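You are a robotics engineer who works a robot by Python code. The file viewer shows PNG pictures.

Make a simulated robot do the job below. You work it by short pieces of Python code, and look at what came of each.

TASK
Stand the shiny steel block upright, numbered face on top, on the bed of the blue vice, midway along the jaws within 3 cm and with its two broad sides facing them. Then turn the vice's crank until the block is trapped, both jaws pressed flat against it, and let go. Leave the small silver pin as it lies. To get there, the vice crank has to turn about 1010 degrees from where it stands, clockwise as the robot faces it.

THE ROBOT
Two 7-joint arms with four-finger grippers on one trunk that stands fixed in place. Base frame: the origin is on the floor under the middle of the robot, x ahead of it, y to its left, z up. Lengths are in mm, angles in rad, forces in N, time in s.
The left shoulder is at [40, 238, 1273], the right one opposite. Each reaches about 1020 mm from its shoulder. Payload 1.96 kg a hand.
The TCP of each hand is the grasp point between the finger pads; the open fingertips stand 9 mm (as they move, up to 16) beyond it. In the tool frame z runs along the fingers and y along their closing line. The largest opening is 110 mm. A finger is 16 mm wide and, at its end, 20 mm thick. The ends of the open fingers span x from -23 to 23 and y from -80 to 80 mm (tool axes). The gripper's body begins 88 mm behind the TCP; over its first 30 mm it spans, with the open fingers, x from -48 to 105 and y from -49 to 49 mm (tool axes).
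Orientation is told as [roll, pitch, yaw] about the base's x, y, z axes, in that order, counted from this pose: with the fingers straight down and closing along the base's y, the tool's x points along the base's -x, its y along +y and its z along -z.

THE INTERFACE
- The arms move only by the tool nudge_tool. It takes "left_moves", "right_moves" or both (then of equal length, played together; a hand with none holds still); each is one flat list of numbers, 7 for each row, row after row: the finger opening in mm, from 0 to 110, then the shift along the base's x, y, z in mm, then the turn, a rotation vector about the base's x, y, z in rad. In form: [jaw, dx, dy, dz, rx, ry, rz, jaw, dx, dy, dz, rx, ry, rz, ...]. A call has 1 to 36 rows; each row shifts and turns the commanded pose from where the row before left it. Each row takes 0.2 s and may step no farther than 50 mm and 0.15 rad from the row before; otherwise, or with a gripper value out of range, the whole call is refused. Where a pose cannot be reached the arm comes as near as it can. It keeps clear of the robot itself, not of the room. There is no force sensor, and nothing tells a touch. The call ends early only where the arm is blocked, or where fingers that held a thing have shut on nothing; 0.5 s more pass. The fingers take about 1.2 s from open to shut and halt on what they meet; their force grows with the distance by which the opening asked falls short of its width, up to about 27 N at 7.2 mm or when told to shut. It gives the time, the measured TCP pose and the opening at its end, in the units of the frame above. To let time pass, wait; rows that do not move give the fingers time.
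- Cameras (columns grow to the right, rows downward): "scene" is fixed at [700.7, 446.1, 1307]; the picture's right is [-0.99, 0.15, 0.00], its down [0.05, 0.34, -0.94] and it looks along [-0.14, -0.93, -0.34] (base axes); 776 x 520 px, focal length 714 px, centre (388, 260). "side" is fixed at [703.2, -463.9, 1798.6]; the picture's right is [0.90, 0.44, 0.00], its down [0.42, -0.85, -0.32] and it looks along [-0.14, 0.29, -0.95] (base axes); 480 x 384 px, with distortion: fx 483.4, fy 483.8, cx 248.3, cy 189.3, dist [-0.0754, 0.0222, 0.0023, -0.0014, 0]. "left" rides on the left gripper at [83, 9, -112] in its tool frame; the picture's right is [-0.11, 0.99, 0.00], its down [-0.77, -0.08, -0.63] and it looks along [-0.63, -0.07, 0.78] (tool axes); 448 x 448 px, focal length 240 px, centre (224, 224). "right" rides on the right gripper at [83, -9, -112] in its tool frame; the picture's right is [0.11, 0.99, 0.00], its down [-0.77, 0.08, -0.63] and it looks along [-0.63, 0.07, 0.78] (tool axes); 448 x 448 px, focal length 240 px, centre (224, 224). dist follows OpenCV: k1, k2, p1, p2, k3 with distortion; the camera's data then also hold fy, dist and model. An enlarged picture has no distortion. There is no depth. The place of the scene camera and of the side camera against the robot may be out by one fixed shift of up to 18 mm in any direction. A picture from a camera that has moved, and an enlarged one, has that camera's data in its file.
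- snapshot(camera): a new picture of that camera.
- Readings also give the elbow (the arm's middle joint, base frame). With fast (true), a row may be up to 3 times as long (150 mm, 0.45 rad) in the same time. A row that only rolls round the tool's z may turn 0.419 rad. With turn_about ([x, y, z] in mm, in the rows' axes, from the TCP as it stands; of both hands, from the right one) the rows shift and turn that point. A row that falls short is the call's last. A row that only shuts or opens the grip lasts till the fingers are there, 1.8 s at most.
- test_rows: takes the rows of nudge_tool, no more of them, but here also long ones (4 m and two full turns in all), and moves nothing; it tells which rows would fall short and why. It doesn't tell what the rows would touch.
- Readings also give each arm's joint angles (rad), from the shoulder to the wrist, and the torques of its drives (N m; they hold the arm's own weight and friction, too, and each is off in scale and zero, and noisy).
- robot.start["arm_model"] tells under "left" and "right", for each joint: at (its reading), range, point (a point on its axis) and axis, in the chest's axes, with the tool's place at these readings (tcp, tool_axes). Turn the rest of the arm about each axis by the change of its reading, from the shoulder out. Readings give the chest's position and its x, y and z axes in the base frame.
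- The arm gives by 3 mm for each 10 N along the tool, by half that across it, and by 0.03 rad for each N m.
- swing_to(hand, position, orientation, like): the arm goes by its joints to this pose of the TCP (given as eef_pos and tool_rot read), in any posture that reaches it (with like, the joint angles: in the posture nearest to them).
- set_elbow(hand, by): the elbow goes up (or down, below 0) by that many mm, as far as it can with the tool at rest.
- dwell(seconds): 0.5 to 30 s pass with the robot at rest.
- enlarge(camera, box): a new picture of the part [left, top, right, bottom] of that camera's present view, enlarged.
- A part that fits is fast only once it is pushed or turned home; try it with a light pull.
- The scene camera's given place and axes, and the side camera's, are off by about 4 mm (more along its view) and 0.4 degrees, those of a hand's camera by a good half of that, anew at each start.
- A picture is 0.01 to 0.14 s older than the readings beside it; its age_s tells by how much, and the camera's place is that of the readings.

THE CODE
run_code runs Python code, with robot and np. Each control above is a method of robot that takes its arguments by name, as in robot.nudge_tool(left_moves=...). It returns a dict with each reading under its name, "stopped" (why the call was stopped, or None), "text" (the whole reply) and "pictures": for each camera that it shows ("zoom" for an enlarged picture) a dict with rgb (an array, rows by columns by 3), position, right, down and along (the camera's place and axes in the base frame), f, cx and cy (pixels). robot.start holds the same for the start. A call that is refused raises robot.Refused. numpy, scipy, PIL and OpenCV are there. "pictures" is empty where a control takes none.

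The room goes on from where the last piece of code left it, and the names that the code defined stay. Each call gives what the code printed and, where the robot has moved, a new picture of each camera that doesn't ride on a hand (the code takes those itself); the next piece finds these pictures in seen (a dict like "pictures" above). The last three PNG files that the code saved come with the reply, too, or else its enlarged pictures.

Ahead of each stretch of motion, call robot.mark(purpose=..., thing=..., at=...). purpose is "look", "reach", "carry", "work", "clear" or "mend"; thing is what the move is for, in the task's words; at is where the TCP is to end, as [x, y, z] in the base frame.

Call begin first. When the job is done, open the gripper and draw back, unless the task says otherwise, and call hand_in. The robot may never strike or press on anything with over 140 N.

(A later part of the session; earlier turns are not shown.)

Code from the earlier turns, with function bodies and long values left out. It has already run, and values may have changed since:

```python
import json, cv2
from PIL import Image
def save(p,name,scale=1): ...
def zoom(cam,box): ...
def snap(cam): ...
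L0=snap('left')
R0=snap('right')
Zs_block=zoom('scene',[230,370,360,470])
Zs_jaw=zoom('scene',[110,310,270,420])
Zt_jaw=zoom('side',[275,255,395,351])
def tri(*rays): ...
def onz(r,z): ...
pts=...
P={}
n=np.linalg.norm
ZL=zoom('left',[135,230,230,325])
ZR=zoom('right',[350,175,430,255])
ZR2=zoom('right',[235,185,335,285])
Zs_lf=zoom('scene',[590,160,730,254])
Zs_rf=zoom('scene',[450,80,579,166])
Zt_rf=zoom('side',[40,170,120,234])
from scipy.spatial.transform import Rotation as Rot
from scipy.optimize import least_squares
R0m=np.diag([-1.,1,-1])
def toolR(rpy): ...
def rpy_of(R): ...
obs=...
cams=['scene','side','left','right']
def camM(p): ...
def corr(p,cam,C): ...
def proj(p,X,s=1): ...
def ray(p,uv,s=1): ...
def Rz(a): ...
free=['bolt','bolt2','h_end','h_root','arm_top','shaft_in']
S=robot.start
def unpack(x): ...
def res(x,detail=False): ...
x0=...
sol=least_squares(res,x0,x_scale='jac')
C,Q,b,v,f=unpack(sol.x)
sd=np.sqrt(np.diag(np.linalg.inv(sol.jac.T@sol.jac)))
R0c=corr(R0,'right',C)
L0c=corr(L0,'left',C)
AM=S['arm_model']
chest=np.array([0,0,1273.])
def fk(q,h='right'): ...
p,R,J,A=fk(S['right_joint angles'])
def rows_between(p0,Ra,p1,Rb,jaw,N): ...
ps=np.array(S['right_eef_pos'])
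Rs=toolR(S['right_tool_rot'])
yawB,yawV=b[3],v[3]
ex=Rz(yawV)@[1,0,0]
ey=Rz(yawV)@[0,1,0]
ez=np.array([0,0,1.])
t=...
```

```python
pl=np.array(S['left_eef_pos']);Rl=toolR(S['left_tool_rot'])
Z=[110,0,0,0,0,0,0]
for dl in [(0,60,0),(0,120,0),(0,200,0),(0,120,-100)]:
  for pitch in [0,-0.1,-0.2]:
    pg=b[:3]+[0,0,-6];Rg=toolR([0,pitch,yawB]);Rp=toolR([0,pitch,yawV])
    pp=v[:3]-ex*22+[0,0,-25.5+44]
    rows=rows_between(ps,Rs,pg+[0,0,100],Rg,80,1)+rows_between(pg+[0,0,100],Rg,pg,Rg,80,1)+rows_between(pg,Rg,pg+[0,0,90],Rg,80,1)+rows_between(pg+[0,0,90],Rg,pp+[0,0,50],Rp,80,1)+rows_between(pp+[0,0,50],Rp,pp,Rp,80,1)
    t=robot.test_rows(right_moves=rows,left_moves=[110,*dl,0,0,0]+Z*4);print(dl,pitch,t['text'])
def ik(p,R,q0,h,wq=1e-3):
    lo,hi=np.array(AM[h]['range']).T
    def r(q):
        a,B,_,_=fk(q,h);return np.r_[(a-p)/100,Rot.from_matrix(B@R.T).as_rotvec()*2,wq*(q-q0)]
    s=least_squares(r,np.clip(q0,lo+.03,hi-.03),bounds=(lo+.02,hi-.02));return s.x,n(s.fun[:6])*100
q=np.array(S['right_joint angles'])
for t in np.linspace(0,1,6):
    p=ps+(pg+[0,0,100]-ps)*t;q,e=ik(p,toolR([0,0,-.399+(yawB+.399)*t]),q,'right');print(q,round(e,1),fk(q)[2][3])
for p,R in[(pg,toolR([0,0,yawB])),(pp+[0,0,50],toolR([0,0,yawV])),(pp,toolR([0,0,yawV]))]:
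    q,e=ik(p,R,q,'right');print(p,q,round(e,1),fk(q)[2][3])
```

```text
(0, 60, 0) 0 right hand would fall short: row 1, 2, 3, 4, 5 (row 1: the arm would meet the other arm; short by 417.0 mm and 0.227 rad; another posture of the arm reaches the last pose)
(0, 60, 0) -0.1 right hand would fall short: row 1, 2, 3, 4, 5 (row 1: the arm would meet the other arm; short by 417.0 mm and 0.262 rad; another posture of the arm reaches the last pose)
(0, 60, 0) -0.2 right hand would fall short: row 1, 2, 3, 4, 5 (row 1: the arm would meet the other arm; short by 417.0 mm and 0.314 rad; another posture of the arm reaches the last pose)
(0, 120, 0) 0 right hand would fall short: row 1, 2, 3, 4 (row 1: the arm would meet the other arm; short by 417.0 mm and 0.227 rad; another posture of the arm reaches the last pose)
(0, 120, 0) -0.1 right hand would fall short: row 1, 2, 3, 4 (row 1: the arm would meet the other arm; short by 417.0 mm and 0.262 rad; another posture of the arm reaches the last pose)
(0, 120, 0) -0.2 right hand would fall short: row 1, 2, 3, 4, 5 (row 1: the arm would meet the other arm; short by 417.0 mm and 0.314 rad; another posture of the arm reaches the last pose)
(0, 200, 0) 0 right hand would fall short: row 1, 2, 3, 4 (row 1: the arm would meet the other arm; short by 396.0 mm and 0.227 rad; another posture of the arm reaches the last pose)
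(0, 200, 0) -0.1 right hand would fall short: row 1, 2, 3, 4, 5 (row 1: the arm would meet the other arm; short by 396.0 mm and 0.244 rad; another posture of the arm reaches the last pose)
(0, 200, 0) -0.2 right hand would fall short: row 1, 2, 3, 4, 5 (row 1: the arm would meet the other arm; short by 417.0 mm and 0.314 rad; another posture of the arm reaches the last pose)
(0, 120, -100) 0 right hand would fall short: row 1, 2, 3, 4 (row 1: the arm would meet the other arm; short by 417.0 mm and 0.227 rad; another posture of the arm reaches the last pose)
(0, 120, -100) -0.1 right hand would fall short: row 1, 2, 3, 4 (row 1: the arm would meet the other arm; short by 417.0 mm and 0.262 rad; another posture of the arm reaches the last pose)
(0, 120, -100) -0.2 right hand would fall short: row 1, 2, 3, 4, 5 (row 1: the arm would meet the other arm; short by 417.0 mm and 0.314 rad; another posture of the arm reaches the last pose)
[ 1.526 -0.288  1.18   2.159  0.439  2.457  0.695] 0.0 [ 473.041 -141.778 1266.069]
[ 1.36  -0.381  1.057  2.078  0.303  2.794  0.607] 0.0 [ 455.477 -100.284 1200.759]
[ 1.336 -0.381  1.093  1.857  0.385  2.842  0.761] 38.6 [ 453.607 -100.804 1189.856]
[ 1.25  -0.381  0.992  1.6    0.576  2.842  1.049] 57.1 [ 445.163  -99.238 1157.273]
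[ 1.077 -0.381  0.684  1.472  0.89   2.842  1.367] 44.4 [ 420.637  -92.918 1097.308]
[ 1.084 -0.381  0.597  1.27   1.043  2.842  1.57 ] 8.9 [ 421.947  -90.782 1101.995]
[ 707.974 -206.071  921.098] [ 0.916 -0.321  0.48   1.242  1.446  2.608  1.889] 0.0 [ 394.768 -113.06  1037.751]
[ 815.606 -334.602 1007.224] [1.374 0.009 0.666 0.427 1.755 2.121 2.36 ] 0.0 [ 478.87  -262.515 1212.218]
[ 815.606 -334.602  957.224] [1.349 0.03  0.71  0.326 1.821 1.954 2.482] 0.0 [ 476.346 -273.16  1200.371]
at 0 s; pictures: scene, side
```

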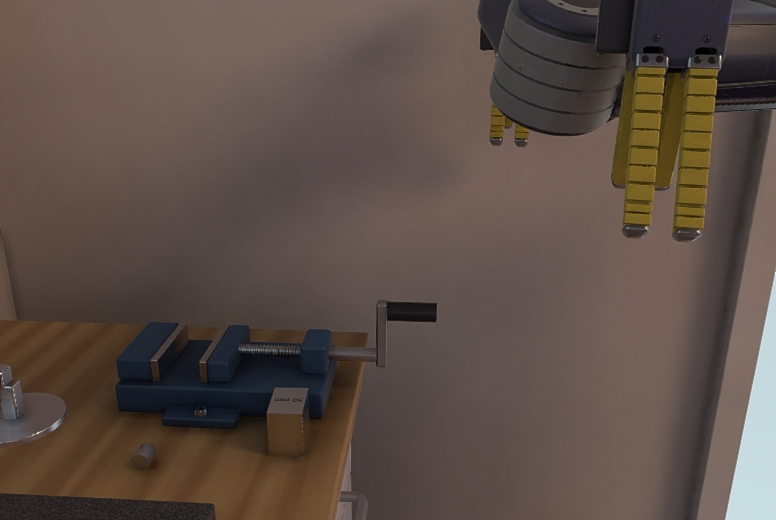

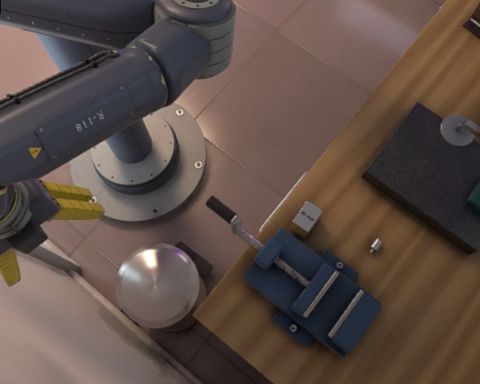

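```python
def swivel(q,h):
    J=fk(q,h)[2];s,e,w=J[1],J[3],J[5];u=(w-s)/n(w-s)
    up=ez-u*(ez@u);up/=n(up);side=np.cross(u,up)*(1 if h=='right' else -1) # + = outward
    return np.arctan2((e-s)@side,(e-s)@up)
def iks(p,R,sw,q0,h):
    lo,hi=np.array(AM[h]['range']).T
    def r(q):
        a,B,_,_=fk(q,h);return np.r_[(a-p)/100,Rot.from_matrix(B@R.T).as_rotvec()*2,(swivel(q,h)-sw+np.pi)%(2*np.pi)-np.pi]
    s=least_squares(r,np.clip(q0,lo+.01,hi-.01),bounds=(lo,hi),max_nfev=60);return s.x,n(s.fun)*100
wall=lambda p:np.array(p)@ey+480
qs=np.array(S['right_joint angles'])
for nm,p,R in [('start',ps,Rs),('above block',pg+[0,0,100],toolR([0,0,yawB])),('block',pg,toolR([0,0,yawB])),('vice',pp,toolR([0,0,yawV]))]:
    print(nm);q=qs.copy()
    for sw in range(-120,91,30):
        q1,e=iks(p,R,np.radians(sw),q,'right')
        if e<1:q=q1
        print('  ',sw,q1,round(e,1),fk(q1)[2][3].round(),wall(fk(q1)[2][3]).round())
print(np.degrees(swivel(qs,'right')))
for d in [(30,0,0),(100,0,0),(200,0,0),(300,0,0),(300,0,-100),(0,0,-100),(200,50,-100),(300,100,-100)]:
    print(d,robot.test_rows(right_moves=[110,*d,0,0,0])['text'])
```

```text
start
   -120 [ 1.397 -0.236  1.032  2.163  0.133  2.862  0.327] 7.2 [ 473. -163. 1214.] 423.0
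   -90 [ 1.745 -0.345  1.429  2.159  0.65   2.019  1.033] 0.0 [ 460. -119. 1352.] 463.0
   -60 [ 2.167 -0.306  1.904  2.159  0.748  1.385  1.479] 0.0 [ 403. -135. 1506.] 435.0
   -30 [ 2.518 -0.098  2.314  2.159  0.553  0.88   1.988] 0.0 [ 317. -219. 1619.] 334.0
   0 [2.734 0.163 2.566 2.162 0.048 0.649 2.602] 11.0 [ 238. -328. 1660.] 211.0
   30 [ 2.843  0.303  2.566  2.187 -0.074  0.605  2.676] 54.8 [ 189. -387. 1663.] 143.0
   60 [ 2.967  0.463  2.566  2.212 -0.286  0.567  2.84 ] 95.0 [ 135. -452. 1650.] 68.0
   90 [ 2.967  0.519  2.566  2.188 -0.314  0.587  2.837] 139.7 [ 132. -473. 1638.] 46.0
above block
   -120 [ 1.17  -0.401  0.768  1.199  1.003  2.759  1.596] 26.3 [ 433.  -87. 1133.] 489.0
   -90 [ 1.531 -0.401  1.57   0.915  0.84   2.128  2.058] 48.6 [ 460.  -96. 1256.] 486.0
   -60 [ 1.898 -0.401  2.371  1.199  0.609  1.39   2.374] 26.4 [ 442.  -87. 1384.] 491.0
   -30 [ 1.992 -0.375  2.566  1.285  0.523  1.171  2.51 ] 15.0 [ 433.  -93. 1419.] 483.0
   0 [ 1.979 -0.351  2.566  1.247  0.496  1.215  2.505] 66.9 [ 438. -103. 1415.] 474.0
   30 [ 1.966 -0.33   2.566  1.21   0.471  1.257  2.5  ] 118.7 [ 442. -112. 1411.] 466.0
   60 [ 1.954 -0.309  2.566  1.174  0.448  1.297  2.494] 170.6 [ 446. -121. 1407.] 458.0
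   90 [ 1.233  0.357 -0.948  1.266  2.862  2.852  2.709] 67.5 [ 446. -368. 1150.] 217.0
block
   -120 [ 1.055 -0.401  0.81   1.145  1.361  2.37   1.945] 22.2 [ 414.  -87. 1087.] 484.0
   -90 [ 1.39  -0.401  1.567  0.9    1.028  1.913  2.186] 42.0 [ 453.  -96. 1198.] 484.0
   -60 [ 1.719 -0.401  2.319  1.143  0.756  1.281  2.39 ] 22.9 [ 456.  -88. 1312.] 493.0
   -30 [ 1.827 -0.36   2.566  1.232  0.624  1.031  2.538] 13.6 [ 454.  -99. 1353.] 481.0
   0 [ 1.814 -0.341  2.566  1.191  0.589  1.073  2.546] 65.6 [ 457. -107. 1348.] 474.0
   30 [ 1.801 -0.324  2.566  1.149  0.554  1.114  2.554] 117.6 [ 460. -115. 1343.] 467.0
   60 [ 1.787 -0.307  2.566  1.107  0.519  1.156  2.562] 169.6 [ 463. -122. 1337.] 461.0
   90 [ 1.053  0.318 -0.869  1.251  2.862  2.601  2.86 ] 78.2 [ 423. -352. 1079.] 227.0
vice
   -120 [ 1.388 -0.002  1.064  0.326  1.504  1.884  2.474] 0.0 [ 478. -266. 1209.] 323.0
   -90 [ 1.46  -0.02   1.583  0.326  1.049  1.759  2.507] 0.0 [ 480. -263. 1223.] 327.0
   -60 [ 1.531 -0.     2.103  0.326  0.583  1.637  2.582] 0.0 [ 481. -267. 1238.] 323.0
   -30 [1.582 0.043 2.566 0.336 0.145 1.548 2.673] 5.5 [ 482. -275. 1250.] 315.0
   0 [1.602 0.032 2.566 0.387 0.164 1.514 2.669] 57.8 [ 482. -270. 1259.] 320.0
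   30 [1.612 0.027 2.566 0.411 0.175 1.498 2.665] 110.1 [ 483. -268. 1263.] 322.0
   60 [1.619 0.025 2.566 0.428 0.183 1.488 2.661] 162.5 [ 483. -267. 1267.] 323.0
   90 [1.625 0.023 2.566 0.442 0.19  1.48  2.658] 214.8 [ 483. -266. 1269.] 324.0
-106.14400222747321
(30, 0, 0) every row is in reach
(100, 0, 0) every row is in reach
(200, 0, 0) every row is in reach
(300, 0, 0) every row is in reach
(300, 0, -100) right hand would fall short: row 1 (row 1: the arm would meet the other arm; short by 279.0 mm and 0.0 rad; another posture of the arm reaches the last pose)
(0, 0, -100) right hand would fall short: row 1 (row 1: the arm would meet the other arm; short by 70.0 mm and 0.0 rad; another posture of the arm reaches the last pose)
(200, 50, -100) right hand would fall short: row 1 (row 1: the arm would meet the other arm; short by 226.0 mm and 0.0 rad; another posture of the arm reaches the last pose)
(300, 100, -100) right hand would fall short: row 1 (row 1: the arm would meet the other arm; short by 330.0 mm and 0.0 rad; another posture of the arm reaches the last pose)
at 0 s; pictures: scene, side
```

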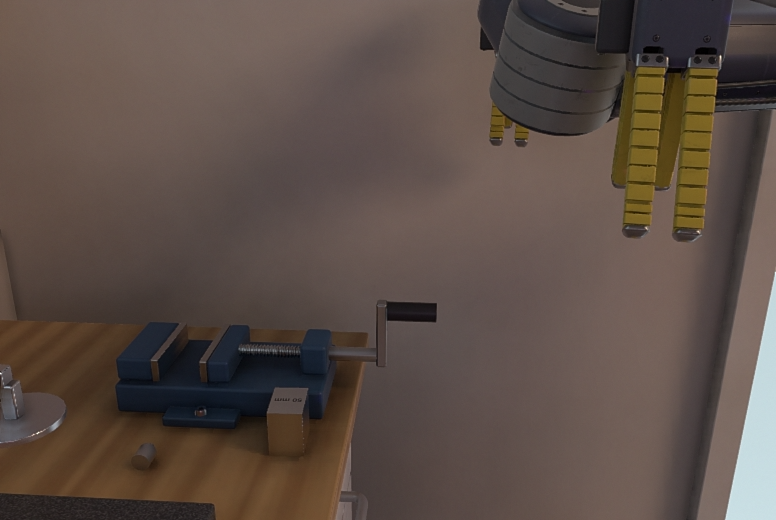

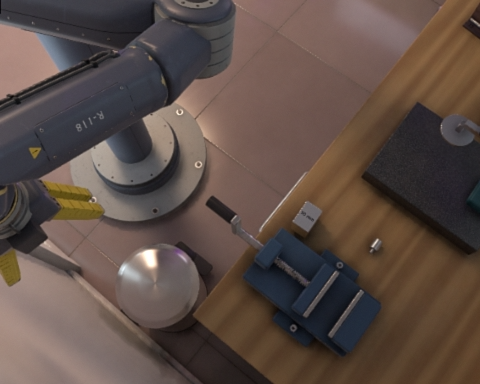

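```python
import time
def rod(a,t):
    K=np.array([[0,-a[2],a[1]],[a[2],0,-a[0]],[-a[1],a[0],0]]);return np.eye(3)+np.sin(t)*K+(1-np.cos(t))*K@K
MD={h:dict(a=[np.array(a)/n(a) for a in AM[h]['axis']],p=np.array(AM[h]['point']),at=np.array(AM[h]['at']),tcp=np.array(AM[h]['tcp']),T=Rot.from_matrix(np.array(AM[h]['tool_axes']).T).as_matrix(),rg=np.array(AM[h]['range'])) for h in('left','right')}
def fk(q,h='right'):
    m=MD[h];R=np.eye(3);t=np.zeros(3);J=np.zeros((7,3));A=np.zeros((7,3))
    for i in range(7):
        a=m['a'][i];p=m['p'][i];J[i]=R@p+t+chest;A[i]=R@a
        Ri=rod(a,q[i]-m['at'][i]);t=R@(p-Ri@p)+t;R=R@Ri
    return R@m['tcp']+t+chest,R@m['T'],J,A
def jac(q,h):
    p,R,J,A=fk(q,h);return p,R,np.r_[np.cross(A,p-J).T,A.T]
def dls(p,R,q,h,it=60):
    lo,hi=MD[h]['rg'].T;q=np.array(q,float)
    for _ in range(it):
        a,B,Jm=jac(q,h);Jm[:3]/=300;e=np.r_[(p-a)/300,Rot.from_matrix(R@B.T).as_rotvec()]
        if n(e)<5e-4:return q,True
        dq=Jm.T@np.linalg.solve(Jm@Jm.T+1e-3*np.eye(6),e);dq*=min(1,.5/np.abs(dq).max())
        q=np.clip(q+dq,lo,hi)
    return q,False
rng=np.random.default_rng(0)
def postures(p,R,h,N=150):
    lo,hi=MD[h]['rg'].T;out={}
    for _ in range(N):
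        q,ok=dls(p,R,rng.uniform(lo,hi),h)
        if ok:
            k=(int(np.sign(q[5])),int(np.round(np.degrees(swivel(q,h))%360/25)*25));m=min((q-lo).min(),(hi-q).min())
            if k not in out or out[k][1]<m:out[k]=(q,m)
    return out
def showp(nm,p,R,h):
    print(nm,h);o=postures(p,R,h)
    for k in sorted(o):
        q,m=o[k];e=fk(q,h)[2][3];print('  ',k,q.round(2),'margin',round(m,2),'elbow',e.round(),'wall',wall(e).round())
    return o
t0=time.time()
ob=showp('block',pg,toolR([0,0,yawB]),'right')
oa=showp('above block',pg+[0,0,80],toolR([0,0,yawB]),'right')
ov=showp('vice',pp,toolR([0,0,yawV]),'right')
print(time.time()-t0)
```

```text
block right
   (-1, 25) [ 1.83  0.26 -2.57  1.24  2.53 -1.    1.01] margin 0.0 elbow [ 465. -335. 1357.] wall 253.0
   (-1, 50) [ 1.71  0.39 -2.24  1.24  2.27 -1.23  1.22] margin 0.32 elbow [ 458. -381. 1311.] wall 207.0
   (-1, 75) [ 1.47  0.48 -1.74  1.24  2.03 -1.6   1.41] margin 0.83 elbow [ 445. -415. 1228.] wall 171.0
   (-1, 100) [ 1.25  0.47 -1.3   1.24  1.89 -1.94  1.52] margin 0.87 elbow [ 430. -411. 1152.] wall 171.0
   (-1, 125) [ 1.14  0.43 -1.08  1.24  1.83 -2.12  1.57] margin 0.74 elbow [ 423. -398. 1115.] wall 183.0
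   (-1, 150) [ 0.93  0.25 -0.54  1.24  1.7  -2.6   1.68] margin 0.26 elbow [ 405. -329. 1038.] wall 246.0
   (-1, 175) [ 0.88  0.12 -0.29  1.24  1.63 -2.86  1.73] margin 0.0 elbow [ 399. -280. 1015.] wall 293.0
   (-1, 200) [ 0.9  -0.28  0.39  1.24  0.61 -2.69  1.02] margin 0.12 elbow [ 394. -129. 1029.] wall 439.0
   (-1, 225) [ 0.92 -0.34  0.51  1.24  0.39 -2.58  0.85] margin 0.07 elbow [ 395. -108. 1041.] wall 460.0
   (-1, 325) [ 1.83 -0.37  2.57  1.24 -1.96 -1.02 -0.06] margin 0.0 elbow [ 453.  -97. 1354.] wall 483.0
   (1, 25) [ 1.83  0.26 -2.57  1.24 -1.14  1.   -2.66] margin 0.0 elbow [ 465. -335. 1357.] wall 253.0
   (1, 50) [ 1.75  0.36 -2.33  1.24 -1.44  1.16 -2.61] margin 0.23 elbow [ 461. -370. 1325.] wall 218.0
   (1, 100) [ 1.4   0.49 -1.6   1.24 -2.19  1.7  -2.73] margin 0.27 elbow [ 440. -417. 1204.] wall 168.0
   (1, 125) [ 1.17  0.45 -1.13  1.24 -2.7   2.07 -2.98] margin 0.02 elbow [ 425. -402. 1124.] wall 179.0
   (1, 150) [ 0.89  0.15 -0.35  1.24  2.31  2.8   2.38] margin 0.06 elbow [ 400. -292. 1019.] wall 281.0
   (1, 200) [ 0.87 -0.19  0.23  1.24  1.51  2.86  1.84] margin 0.0 elbow [ 393. -162. 1015.] wall 406.0
   (1, 325) [ 1.83 -0.37  2.57  1.24  0.63  1.02  2.54] margin 0.0 elbow [ 453.  -97. 1354.] wall 483.0
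above block right
   (-1, 25) [ 1.96  0.27 -2.57  1.29  2.62 -1.1   1.02] margin 0.0 elbow [ 449. -340. 1413.] wall 244.0
   (-1, 50) [ 1.83  0.41 -2.22  1.29  2.36 -1.34  1.26] margin 0.35 elbow [ 448. -390. 1360.] wall 195.0
   (-1, 75) [ 1.57  0.51 -1.69  1.29  2.14 -1.75  1.49] margin 0.72 elbow [ 443. -424. 1267.] wall 162.0
   (-1, 100) [ 1.44  0.51 -1.45  1.29  2.08 -1.94  1.58] margin 0.78 elbow [ 440. -424. 1225.] wall 161.0
   (-1, 125) [ 1.25  0.45 -1.07  1.29  2.02 -2.29  1.72] margin 0.57 elbow [ 435. -404. 1157.] wall 179.0
   (-1, 150) [ 1.06  0.3  -0.63  1.29  2.09 -2.86  2.01] margin 0.0 elbow [ 428. -349. 1088.] wall 231.0
   (-1, 225) [ 1.05 -0.39  0.6   1.29  0.45 -2.83  0.97] margin 0.01 elbow [ 415.  -87. 1090.] wall 484.0
   (-1, 325) [ 1.95 -0.4   2.53  1.29 -1.92 -1.15 -0.03] margin 0.0 elbow [ 436.  -84. 1402.] wall 492.0
   (1, 25) [ 1.96  0.27 -2.57  1.29 -1.12  1.1  -2.71] margin 0.0 elbow [ 449. -340. 1413.] wall 244.0
   (1, 50) [ 1.81  0.42 -2.17  1.29 -1.59  1.38 -2.64] margin 0.36 elbow [ 447. -395. 1353.] wall 191.0
   (1, 75) [ 1.76  0.45 -2.07  1.29 -1.7   1.46 -2.65] margin 0.35 elbow [ 447. -405. 1335.] wall 181.0
   (1, 100) [ 1.49  0.51 -1.54  1.29 -2.23  1.87 -2.79] margin 0.22 elbow [ 441. -425. 1242.] wall 160.0
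   (1, 150) [ 1.06  0.3  -0.63  1.29  2.64  2.86  2.56] margin 0.0 elbow [ 428. -349. 1088.] wall 231.0
   (1, 225) [ 1.05 -0.38  0.58  1.29  1.05  2.86  1.56] margin 0.0 elbow [ 415.  -90. 1088.] wall 481.0
   (1, 325) [ 1.96 -0.38  2.57  1.29  0.56  1.13  2.51] margin 0.0 elbow [ 436.  -91. 1408.] wall 486.0
vice right
   (-1, 50) [ 1.53  0.25 -2.08  0.33  2.55 -1.64  0.75] margin 0.29 elbow [ 475. -319. 1238.] wall 271.0
   (-1, 75) [ 1.48  0.27 -1.74  0.33  2.25 -1.72  0.8 ] margin 0.29 elbow [ 473. -323. 1229.] wall 267.0
   (-1, 100) [ 1.41  0.26 -1.26  0.33  1.85 -1.83  0.85] margin 0.3 elbow [ 472. -322. 1215.] wall 267.0
   (-1, 125) [ 1.39  0.25 -1.06  0.33  1.67 -1.88  0.86] margin 0.3 elbow [ 471. -320. 1209.] wall 270.0
   (-1, 150) [ 1.32  0.17 -0.3   0.33  1.   -2.    0.82] margin 0.29 elbow [ 472. -302. 1194.] wall 287.0
   (-1, 175) [ 1.32  0.16 -0.25  0.33  0.95 -2.01  0.81] margin 0.29 elbow [ 472. -301. 1194.] wall 288.0
   (-1, 200) [ 1.33  0.05  0.5   0.33  0.18 -1.99  0.66] margin 0.3 elbow [ 475. -278. 1196.] wall 311.0
   (-1, 225) [ 1.35  0.02  0.77  0.33 -0.11 -1.95  0.6 ] margin 0.3 elbow [ 477. -271. 1201.] wall 318.0
   (-1, 250) [ 1.44 -0.02  1.43  0.33 -0.84 -1.8   0.47] margin 0.3 elbow [ 480. -262. 1219.] wall 328.0
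   (-1, 275) [ 1.47 -0.02  1.62  0.33 -1.05 -1.75  0.45] margin 0.29 elbow [ 480. -262. 1225.] wall 328.0
   (-1, 300) [ 1.51 -0.01  1.91  0.33 -1.37 -1.68  0.42] margin 0.3 elbow [ 481. -264. 1234.] wall 326.0
   (-1, 325) [ 1.58  0.05  2.57  0.33 -2.08 -1.56  0.45] margin 0.0 elbow [ 481. -276. 1249.] wall 314.0
   (1, 25) [ 1.57  0.21 -2.5   0.33 -1.12  1.56  2.89] margin 0.06 elbow [ 477. -311. 1248.] wall 279.0
   (1, 50) [ 1.55  0.24 -2.24  0.33 -1.41  1.61  2.91] margin 0.1 elbow [ 476. -317. 1242.] wall 273.0
   (1, 75) [ 1.47  0.27 -1.65  0.33 -2.03  1.74  2.89] margin 0.11 elbow [ 473. -323. 1226.] wall 267.0
   (1, 100) [ 1.43  0.26 -1.37  0.33 -2.33  1.8   2.85] margin 0.15 elbow [ 472. -322. 1218.] wall 267.0
   (1, 125) [ 1.39  0.25 -1.07  0.33 -2.65  1.87  2.8 ] margin 0.2 elbow [ 472. -319. 1210.] wall 270.0
   (1, 175) [ 1.31  0.13 -0.06  0.33  2.56  2.02  2.58] margin 0.3 elbow [ 473. -295. 1193.] wall 294.0
   (1, 200) [1.32 0.07 0.41 0.33 2.1  2.   2.51] margin 0.3 elbow [ 475. -281. 1195.] wall 308.0
   (1, 225) [1.37 0.01 0.91 0.33 1.64 1.92 2.47] margin 0.3 elbow [ 477. -268. 1204.] wall 321.0
   (1, 250) [ 1.4  -0.01  1.19  0.33  1.39  1.86  2.47] margin 0.3 elbow [ 479. -264. 1212.] wall 326.0
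3.552987575531006
at 0 s; pictures: none, as the robot has not moved
```

```python
from scipy.spatial.transform import Slerp
from math import comb
def bez(Ps,t):
    m=len(Ps)-1;return sum(comb(m,i)*(1-t)**(m-i)*t**i*np.array(Ps[i],float) for i in range(m+1))
def ease(t): return 0.5*(t*t*(3-2*t))+0.5*(0.5-0.5*np.cos(np.pi*t))
def curve(Ps,Ra,Rb,j0,j1,N,r0=0,r1=1,lin=0.25):
    tt=np.linspace(0,1,300);X=np.array([bez(Ps,t) for t in tt]);s=np.r_[0,np.cumsum(n(np.diff(X,axis=0),axis=1))];s=s/max(s[-1],1e-9) if s[-1]>0 else tt
    w=Rot.from_matrix(Rb@Ra.T).as_rotvec();out=[]
    for i in range(1,N+1):
        u=(1-lin)*ease(i/N)+lin*i/N;t=np.interp(u,s,tt);ur=np.clip((u-r0)/(r1-r0),0,1)
        out.append((j0+(j1-j0)*ur,bez(Ps,t),Rot.from_rotvec(w*ur).as_matrix()@Ra))
    return out
def torows(p,R,W):
    rows=[]
    for j,p1,R1 in W:
        rows+=[float(x) for x in[j,*(p1-p),*Rot.from_matrix(R1@R.T).as_rotvec()]];p,R=p1,R1
    return rows
def pad(rows,N): return rows+[rows[-7],0,0,0,0,0,0]*(N-len(rows)//7)
def simq(q,W,h,every=1):
    for i,(j,p,R) in enumerate(W):
        q,ok=dls(p,R,q,h);e=fk(q,h)[2][3]
        if i%every==every-1 or not ok:print(i+1,p.round(),q.round(2),ok,e.round(),wall(e).round())
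    return q
for pitch in [0,-0.1,-0.2,-0.3]:
  for dl in [(0,120,0),(0,180,0)]:
    Rg=toolR([0,pitch,yawB]);Rp=toolR([0,pitch,yawV])
    W=curve([ps,ps+[170,20,0],pg+[0,0,190],pg+[0,0,55]],Rs,Rg,110,76,14)+curve([pg+[0,0,55],pg],Rg,Rg,76,76,3)+curve([pg,pg+[0,0,100],pp+[0,0,90],pp+[0,0,42]],Rg,Rp,76,76,10)+curve([pp+[0,0,42],pp],Rp,Rp,76,76,3)
    WL=curve([pl,pl+dl],Rl,Rl,110,110,6)
    t=robot.test_rows(right_moves=torows(ps,Rs,W),left_moves=pad(torows(pl,Rl,WL),len(W)));print(pitch,dl,t['text'])
  if pitch in(-.2,-.3):simq(qs,W,'right',2)
```

```text
0 (0, 120, 0) right hand would fall short: row 7, 8, 9, 10, 11, 12, 13, 14, 15, 16, 17 (row 7: joint 2, 6 at its end (1 is at the shoulder); short by 37.0 mm and 0.017 rad; another posture of the arm reaches the last pose)
0 (0, 180, 0) right hand would fall short: row 7, 8, 9, 10, 11, 12, 13, 14, 15, 16, 17 (row 7: joint 2, 6 at its end (1 is at the shoulder); short by 37.0 mm and 0.017 rad; another posture of the arm reaches the last pose)
-0.1 (0, 120, 0) right hand would fall short: row 7, 8, 9, 10, 11, 12, 13, 14, 15, 16, 17 (row 7: joint 2, 6 at its end (1 is at the shoulder); short by 44.0 mm and 0.017 rad; another posture of the arm reaches the last pose)
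-0.1 (0, 180, 0) right hand would fall short: row 7, 8, 9, 10, 11, 12, 13, 14, 15, 16, 17 (row 7: joint 2, 6 at its end (1 is at the shoulder); short by 44.0 mm and 0.017 rad; another posture of the arm reaches the last pose)
-0.2 (0, 120, 0) right hand would fall short: row 6, 7, 8, 9, 10, 11, 12, 13, 15, 16, 17 (row 6: the arm would meet the robot's body; short by 10.0 mm and 0.0 rad; another posture of the arm reaches the last pose)
-0.2 (0, 180, 0) right hand would fall short: row 6, 7, 8, 9, 10, 11, 12, 13, 15, 16, 17 (row 6: the arm would meet the robot's body; short by 10.0 mm and 0.0 rad; another posture of the arm reaches the last pose)
2 [ 437. -450. 1157.] [ 1.51 -0.31  1.17  2.09  0.46  2.51  0.75] True [ 470. -130. 1259.] 454.0
4 [ 500. -424. 1151.] [ 1.46 -0.37  1.13  1.97  0.5   2.6   0.86] True [ 462. -107. 1240.] 476.0
5 [ 535. -401. 1145.] [ 1.42 -0.4   1.09  1.9   0.53  2.65  0.92] False [ 456.  -92. 1225.] 488.0
6 [ 570. -372. 1137.] [ 1.35 -0.4   1.    1.83  0.51  2.79  0.93] False [ 452.  -91. 1199.] 489.0
7 [ 604. -340. 1124.] [ 1.29 -0.4   0.92  1.77  0.55  2.86  0.98] False [ 446.  -90. 1175.] 489.0
8 [ 634. -307. 1108.] [ 1.23 -0.4   0.85  1.7   0.65  2.86  1.11] False [ 440.  -88. 1153.] 489.0
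9 [ 661. -274. 1089.] [ 1.16 -0.4   0.75  1.63  0.77  2.86  1.24] False [ 431.  -86. 1127.] 489.0
10 [ 682. -246. 1065.] [ 1.08 -0.4   0.64  1.57  0.92  2.86  1.37] False [ 418.  -83. 1100.] 489.0
12 [ 705. -212. 1011.] [ 0.92 -0.33  0.38  1.49  1.24  2.86  1.63] True [ 395. -105. 1043.] 463.0
14 [ 708. -206.  976.] [ 0.83 -0.22  0.2   1.48  1.49  2.85  1.81] True [ 382. -148. 1005.] 418.0
16 [ 708. -206.  936.] [ 0.77 -0.16  0.11  1.45  1.76  2.68  2.06] True [ 368. -172.  982.] 391.0
18 [ 708. -207.  931.] [ 0.77 -0.16  0.12  1.45  1.79  2.65  2.08] True [ 367. -172.  980.] 391.0
20 [ 719. -219.  971.] [ 0.84 -0.12  0.1   1.43  1.65  2.84  1.93] True [ 388. -188. 1003.] 380.0
22 [ 750. -256. 1009.] [ 0.95 -0.07  0.14  1.31  1.7   2.8   1.94] True [ 419. -211. 1043.] 364.0
24 [ 788. -302. 1023.] [ 1.07 -0.03  0.23  1.1   1.89  2.52  2.12] True [ 443. -232. 1088.] 349.0
26 [ 814. -332. 1009.] [ 1.13 -0.01  0.31  0.92  2.01  2.28  2.26] True [ 454. -246. 1115.] 338.0
28 [ 816. -335.  988.] [ 1.12 -0.01  0.34  0.89  2.04  2.2   2.31] True [ 452. -245. 1108.] 338.0
30 [ 816. -335.  957.] [ 1.09 -0.02  0.37  0.87  2.08  2.11  2.36] True [ 447. -243. 1096.] 339.0
-0.3 (0, 120, 0) right hand would fall short: row 6, 7, 8, 9, 10, 11, 12, 13, 16, 17 (row 6: the arm would meet the robot's body; short by 19.0 mm and 0.017 rad; another posture of the arm reaches the last pose)
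-0.3 (0, 180, 0) right hand would fall short: row 6, 7, 8, 9, 10, 11, 12, 13, 16, 17 (row 6: the arm would meet the robot's body; short by 19.0 mm and 0.017 rad; another posture of the arm reaches the last pose)
2 [ 437. -450. 1157.] [ 1.51 -0.31  1.17  2.09  0.46  2.51  0.75] True [ 470. -130. 1258.] 454.0
4 [ 500. -424. 1151.] [ 1.45 -0.37  1.12  1.98  0.51  2.6   0.85] True [ 462. -106. 1238.] 476.0
5 [ 535. -401. 1145.] [ 1.41 -0.4   1.07  1.93  0.55  2.66  0.91] False [ 456.  -92. 1221.] 488.0
6 [ 570. -372. 1137.] [ 1.33 -0.4   0.98  1.87  0.54  2.8   0.91] False [ 450.  -91. 1191.] 489.0
7 [ 604. -340. 1124.] [ 1.26 -0.4   0.89  1.81  0.59  2.86  0.98] False [ 444.  -89. 1165.] 489.0
8 [ 634. -307. 1108.] [ 1.19 -0.4   0.8   1.75  0.71  2.86  1.12] False [ 435.  -87. 1139.] 489.0
9 [ 661. -274. 1089.] [ 1.11 -0.4   0.69  1.69  0.85  2.86  1.26] False [ 423.  -85. 1109.] 489.0
10 [ 682. -246. 1065.] [ 1.02 -0.4   0.55  1.64  1.02  2.86  1.41] False [ 407.  -81. 1079.] 488.0
12 [ 705. -212. 1011.] [ 0.85 -0.26  0.24  1.57  1.4   2.86  1.73] True [ 384. -131. 1014.] 435.0
14 [ 708. -206.  976.] [ 0.77 -0.15  0.07  1.56  1.72  2.73  2.02] True [ 369. -175.  983.] 389.0
16 [ 708. -206.  936.] [ 0.72 -0.17  0.1   1.54  1.88  2.52  2.18] True [ 353. -167.  967.] 393.0
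18 [ 708. -207.  931.] [ 0.72 -0.17  0.11  1.53  1.9   2.49  2.2 ] True [ 351. -167.  965.] 393.0
20 [ 719. -219.  971.] [ 0.79 -0.13  0.09  1.52  1.81  2.65  2.09] True [ 374. -183.  986.] 382.0
22 [ 750. -256. 1009.] [ 0.9  -0.08  0.13  1.41  1.83  2.64  2.08] True [ 406. -208. 1024.] 365.0
24 [ 788. -302. 1023.] [ 1.01 -0.04  0.22  1.22  1.96  2.44  2.18] True [ 432. -227. 1065.] 351.0
26 [ 814. -332. 1009.] [ 1.07 -0.02  0.29  1.06  2.06  2.23  2.29] True [ 443. -240. 1086.] 341.0
28 [ 816. -335.  988.] [ 1.05 -0.02  0.32  1.03  2.09  2.16  2.32] True [ 439. -238. 1079.] 342.0
30 [ 816. -335.  957.] [ 1.02 -0.03  0.34  1.01  2.13  2.07  2.37] True [ 433. -235. 1067.] 344.0
at 0 s; pictures: scene, side
```

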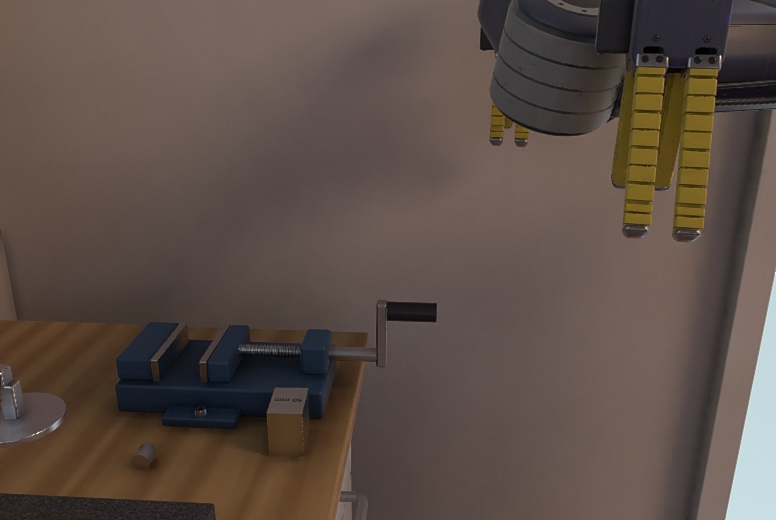

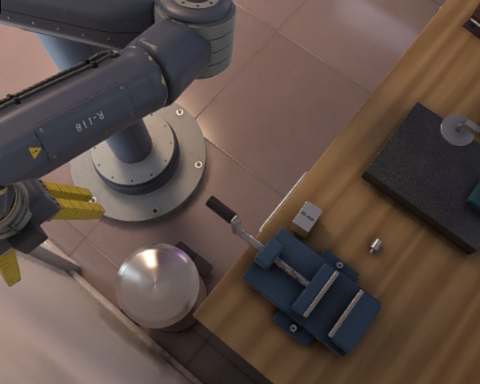

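```python
for pitch in [-0.2,-0.3,-0.4]:
  for c1,c2 in [([250,-20,-60],[30,-60,110]),([330,-20,-100],[30,-60,90]),([200,0,-130],[0,-100,90]),([400,0,-60],[80,-60,110])]:
    Rg=toolR([0,pitch,yawB]);Rp=toolR([0,pitch,yawV])
    W=curve([ps,ps+c1,pg+c2,pg+[0,0,50]],Rs,Rg,110,76,14,r1=.7)+curve([pg+[0,0,50],pg],Rg,Rg,76,76,3)+curve([pg,pg+[0,0,100],pp+[0,0,90],pp+[0,0,42]],Rg,Rp,76,76,10)+curve([pp+[0,0,42],pp],Rp,Rp,76,76,3)
    WL=curve([pl,pl+[0,150,0]],Rl,Rl,110,110,6)
    t=robot.test_rows(right_moves=torows(ps,Rs,W),left_moves=pad(torows(pl,Rl,WL),len(W)));print(pitch,c1,c2,t['text'])
Zf=zoom('right',[10,160,210,360]);save(Zf,'a.png',2)
```

```text
-0.2 [250, -20, -60] [30, -60, 110] every row is in reach
-0.2 [330, -20, -100] [30, -60, 90] every row is in reach
-0.2 [200, 0, -130] [0, -100, 90] every row is in reach
-0.2 [400, 0, -60] [80, -60, 110] every row is in reach
-0.3 [250, -20, -60] [30, -60, 110] every row is in reach
-0.3 [330, -20, -100] [30, -60, 90] every row is in reach
-0.3 [200, 0, -130] [0, -100, 90] every row is in reach
-0.3 [400, 0, -60] [80, -60, 110] every row is in reach
-0.4 [250, -20, -60] [30, -60, 110] every row is in reach
-0.4 [330, -20, -100] [30, -60, 90] every row is in reach
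-0.4 [200, 0, -130] [0, -100, 90] every row is in reach
-0.4 [400, 0, -60] [80, -60, 110] every row is in reach
at 0 s; pictures: scene, side, a.png
```

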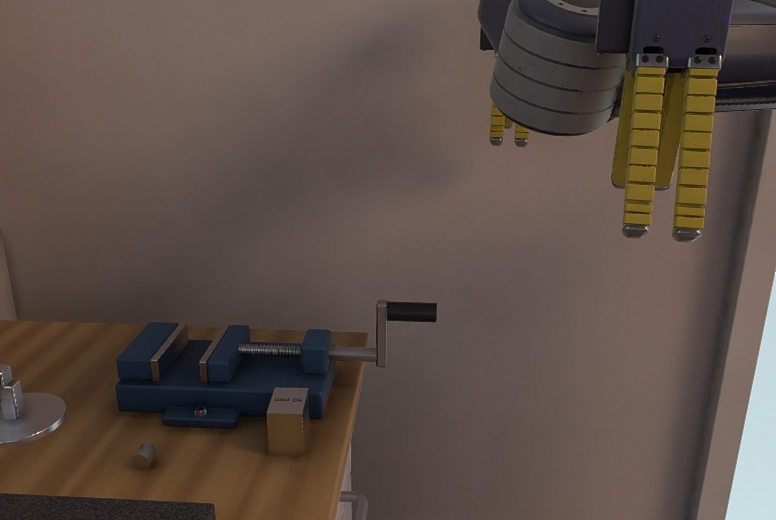

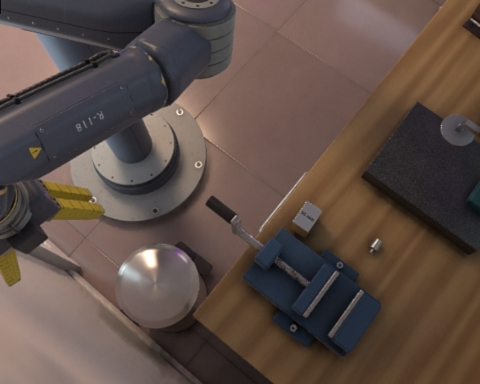

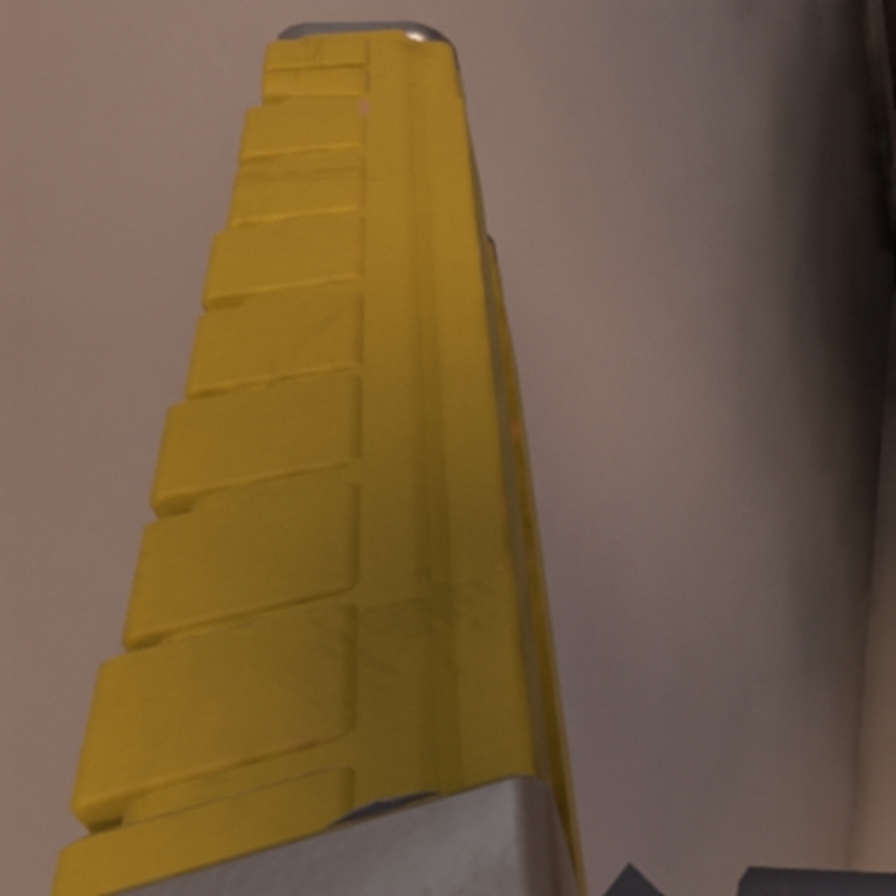

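```python
def onplane(r,p0,nn):
    o,d=r;return o+d*((p0-o)@nn)/(d@nn)
for uv in [(450,45),(461,97),(480,300),(500,500),(525,770),(268,42),(60,850),(370,30),(355,800)]:
    X=onplane(ray(Zf,uv,2),ps+Rs[:,0]*23,Rs[:,0]);print(uv,Rs.T@(X-ps))
for pitch in [0,-0.05,-0.1,-0.15]:
  for c1,c2 in [([250,-20,-60],[30,-60,110]),([330,-20,-100],[30,-60,90]),([200,0,-130],[0,-100,90])]:
    Rg=toolR([0,pitch,yawB]);Rp=toolR([0,pitch,yawV])
    W=curve([ps,ps+c1,pg+c2,pg+[0,0,50]],Rs,Rg,110,76,14,r1=.7)+curve([pg+[0,0,50],pg],Rg,Rg,76,76,3)+curve([pg,pg+[0,0,110],pp+[0,0,90],pp+[0,0,42]],Rg,Rp,76,76,10)+curve([pp+[0,0,42],pp],Rp,Rp,76,76,3)
    WL=curve([pl,pl+[0,150,0]],Rl,Rl,110,110,6)
    t=robot.test_rows(right_moves=torows(ps,Rs,W),left_moves=pad(torows(pl,Rl,WL),len(W)));print(pitch,c1,c2,t['text'])
    if pitch==-.15:print('  left still:',robot.test_rows(right_moves=torows(ps,Rs,W))['text'])
```

```text
(450, 45) [ 23.    -58.402   0.588]
(461, 97) [ 23.    -53.346 -10.367]
(480, 300) [ 23.    -40.634 -42.21 ]
(500, 500) [ 23.    -32.363 -62.712]
(525, 770) [ 23.    -24.963 -81.327]
(268, 42) [ 23.    -76.682  -2.654]
(60, 850) [ 23.    -46.456 -86.643]
(370, 30) [ 23.    -67.875   2.281]
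(355, 800) [ 23.    -33.296 -83.432]
0 [250, -20, -60] [30, -60, 110] every row is in reach
0 [330, -20, -100] [30, -60, 90] every row is in reach
0 [200, 0, -130] [0, -100, 90] every row is in reach
-0.05 [250, -20, -60] [30, -60, 110] every row is in reach
-0.05 [330, -20, -100] [30, -60, 90] every row is in reach
-0.05 [200, 0, -130] [0, -100, 90] every row is in reach
-0.1 [250, -20, -60] [30, -60, 110] every row is in reach
-0.1 [330, -20, -100] [30, -60, 90] every row is in reach
-0.1 [200, 0, -130] [0, -100, 90] every row is in reach
-0.15 [250, -20, -60] [30, -60, 110] every row is in reach
  left still: right hand would fall short: row 3, 4, 5, 6, 7, 8, 9, 10, 11, 12, 13, 14, 15, 16, 17 (row 3: the arm would meet the other arm; short by 26.0 mm and 0.017 rad; another posture of the arm reaches the last pose)
-0.15 [330, -20, -100] [30, -60, 90] every row is in reach
  left still: right hand would fall short: row 3, 4, 5, 6, 7, 8, 9, 10, 11, 12, 13, 14, 15, 16, 17, 18, 19, 20, 21, 22, 23, 24, 25, 26, 27, 28, 29, 30 (row 3: the arm would meet the other arm; short by 31.0 mm and 0.017 rad; another posture of the arm reaches the last pose)
-0.15 [200, 0, -130] [0, -100, 90] every row is in reach
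  left still: right hand would fall short: row 2, 3, 4, 5, 6, 7, 8, 9, 10, 11, 12, 13, 14, 15, 16, 17 (row 2: the arm would meet the other arm; short by 17.0 mm and 0.017 rad; another posture of the arm reaches the last pose)
at 0 s; pictures: scene, side
```

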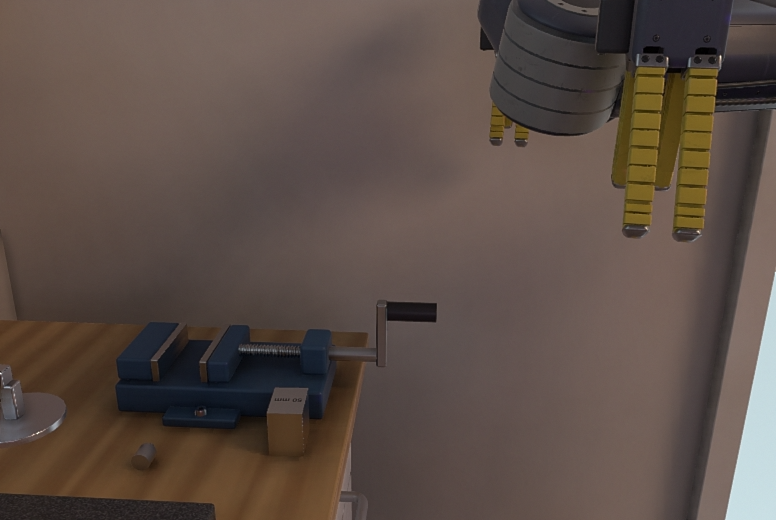

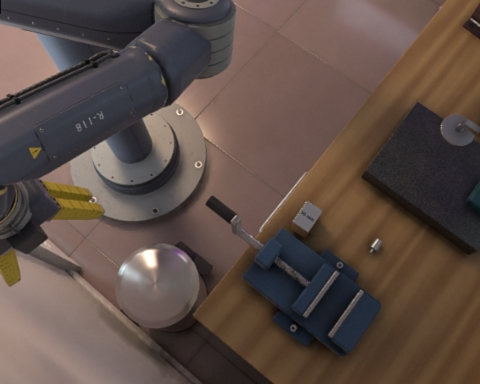

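```python
pitch=-0.06
Rg=toolR([0,pitch,yawB]);Rp=toolR([0,pitch,yawV])
pg=b[:3]+[0,0,-5]
cmd=dict(p=ps.copy(),R=Rs.copy(),j=110)
log=[]
def show(r):
    print('stopped',r['stopped'],'t',r['clock'])
    for k in['eef_pos','tool_rot','gripper_width','joint angles','joint torques','elbow']:print(' ',k,r['right_'+k])
    print('  cmd',cmd['p'],rpy_of(cmd['R']),'elbow-wall',round(wall(r['right_elbow'])))
def go(W,left=None,quiet=False):
    global last
    rows=torows(cmd['p'],cmd['R'],W);kw=dict(right_moves=rows)
    if left:kw['left_moves']=pad(left,len(W))
    t=robot.test_rows(**kw)
    assert 'every row is in reach' in t['text'],t['text']
    last=robot.nudge_tool(**kw);cmd.update(j=W[-1][0],p=W[-1][1].copy(),R=W[-1][2].copy());log.append((dict(cmd),last))
    if not quiet or last['stopped']:show(last)
    return last
W=curve([ps,ps+[250,-20,-60],pg+[30,-60,110],pg+[0,0,45]],Rs,Rg,110,76,16,r1=.7)
WL=curve([pl,pl+[0,150,0]],Rl,Rl,110,110,6)
robot.mark(purpose='reach',thing='shiny steel block',at=(pg+[0,0,45]).tolist())
r=go(W,left=torows(pl,Rl,WL));print(r['text'])
R1=snap('right');save(R1,'a.png',2)
```

```text
stopped None t 3.7
  eef_pos [708.0, -205.1, 964.9]
  tool_rot [-0.005, -0.062, -0.164]
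  gripper_width 76.3
  joint angles [0.932, -0.337, 0.443, 1.342, 1.311, 2.751, 1.738]
  joint torques [31.76, -1.65, -4.01, 10.28, 0.14, 0.08, -0.01]
  elbow [395.2, -106.8, 1043.0]
  cmd [ 707.974 -206.071  967.098] [ 0.    -0.06  -0.166] elbow-wall 461
clock: 3.7
left_eef_pos: [446.4, 129.4, 1181.1]
left_tool_rot: [-0.001, 0.001, -0.396]
left_gripper_width: 109.8
left_joint angles: [1.944, 0.625, -1.635, 2.145, -1.824, 1.864, -2.625]
left_joint torques: [26.71, 1.54, 10.67, -4.35, -0.09, -0.4, 0.09]
left_elbow: [395.4, 468.6, 1411.6]
right_eef_pos: [708.0, -205.1, 964.9]
right_tool_rot: [-0.005, -0.062, -0.164]
right_gripper_width: 76.3
right_joint angles: [0.932, -0.337, 0.443, 1.342, 1.311, 2.751, 1.738]
right_joint torques: [31.76, -1.65, -4.01, 10.28, 0.14, 0.08, -0.01]
right_elbow: [395.2, -106.8, 1043.0]
left joints allow a turn about the tool's z of: [0.349, -6.109]
right joints allow a turn about the tool's z of: [1.222, 0.0]
chest position: [0.5, 1.1, 1272.6]
chest axes: [[1.0, 0.0, 0.0], [0.0, 1.0, 0.0], [0.0, 0.0, 1.0]]
at 4 s; pictures: scene, side, a.png
```

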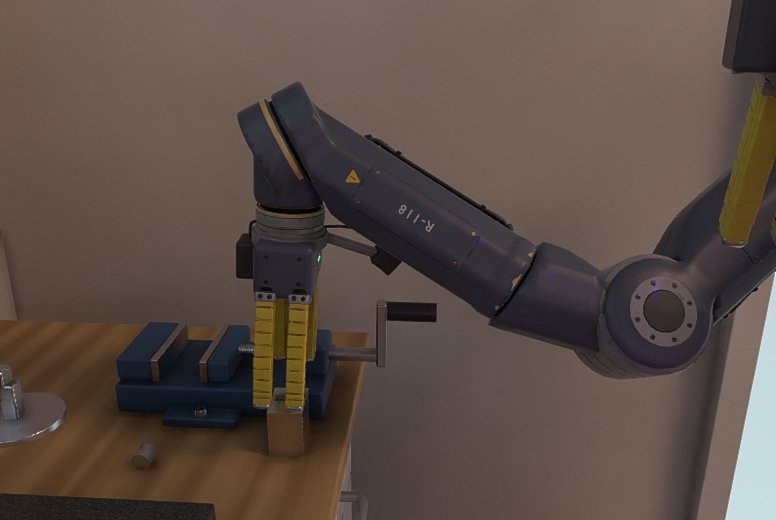

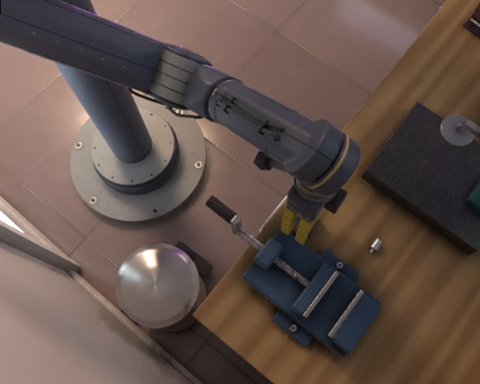

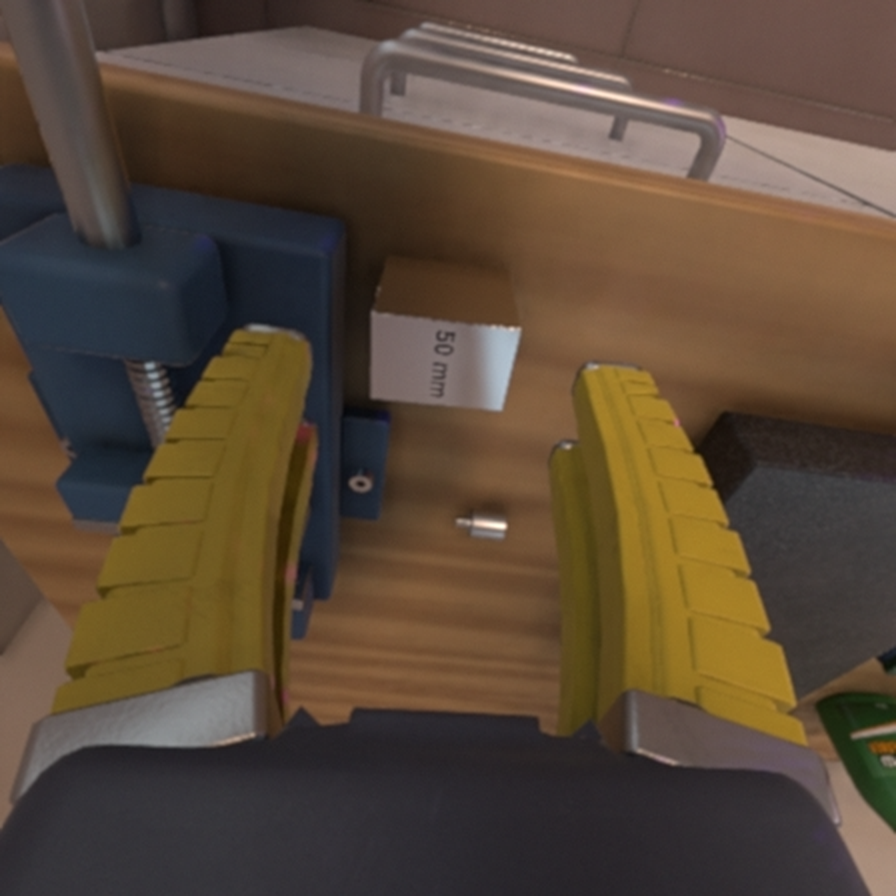

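```python
ZR1=zoom('right',[160,115,300,255])
Zs1=zoom('scene',[220,330,370,460])
def mark(p,cam,Xs,name,s=2):
    im=Image.fromarray(np.asarray(p['rgb']).astype(np.uint8));im=np.array(im.resize((im.width*s,im.height*s),Image.LANCZOS));pc=corr(p,cam,C)
    for k,X in Xs.items():
        uv=proj(pc,X,s)
        if 0<=uv[0]<im.shape[1] and 0<=uv[1]<im.shape[0]:
            cv2.circle(im,(int(round(uv[0])),int(round(uv[1]))),4,(0,255,0),1);print(cam,k,uv.round())
    Image.fromarray(im).save(name)
QQ={k:Q[k] for k in Q if k[0]=='b'}
mark(ZR1,'right',QQ,'a.png');mark(Zs1,'scene',QQ,'b.png',1)
Zf1=zoom('right',[250,170,430,350]);save(Zf1,'c.png',2)
```

```text
right b_nearL [642. 300.]
right b_nearL_bot [604. 114.]
right b_farL [581. 560.]
right b_farL_bot [557. 351.]
right b_farR [169. 520.]
right b_farR_bot [214. 314.]
right b_nearR [170. 249.]
right b_nearR_bot [220.  69.]
right bolt [133. 800.]
scene b_nearL [416. 334.]
scene b_nearL_bot [423. 505.]
scene b_farL [276. 332.]
scene b_farL_bot [286. 503.]
scene b_farR [308. 231.]
scene b_farR_bot [317. 394.]
scene b_nearR [440. 233.]
scene b_nearR_bot [445. 396.]
scene bolt [ 12. 313.]
scene bolt2 [155.  70.]
at 4 s; pictures: a.png, b.png, c.png
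```

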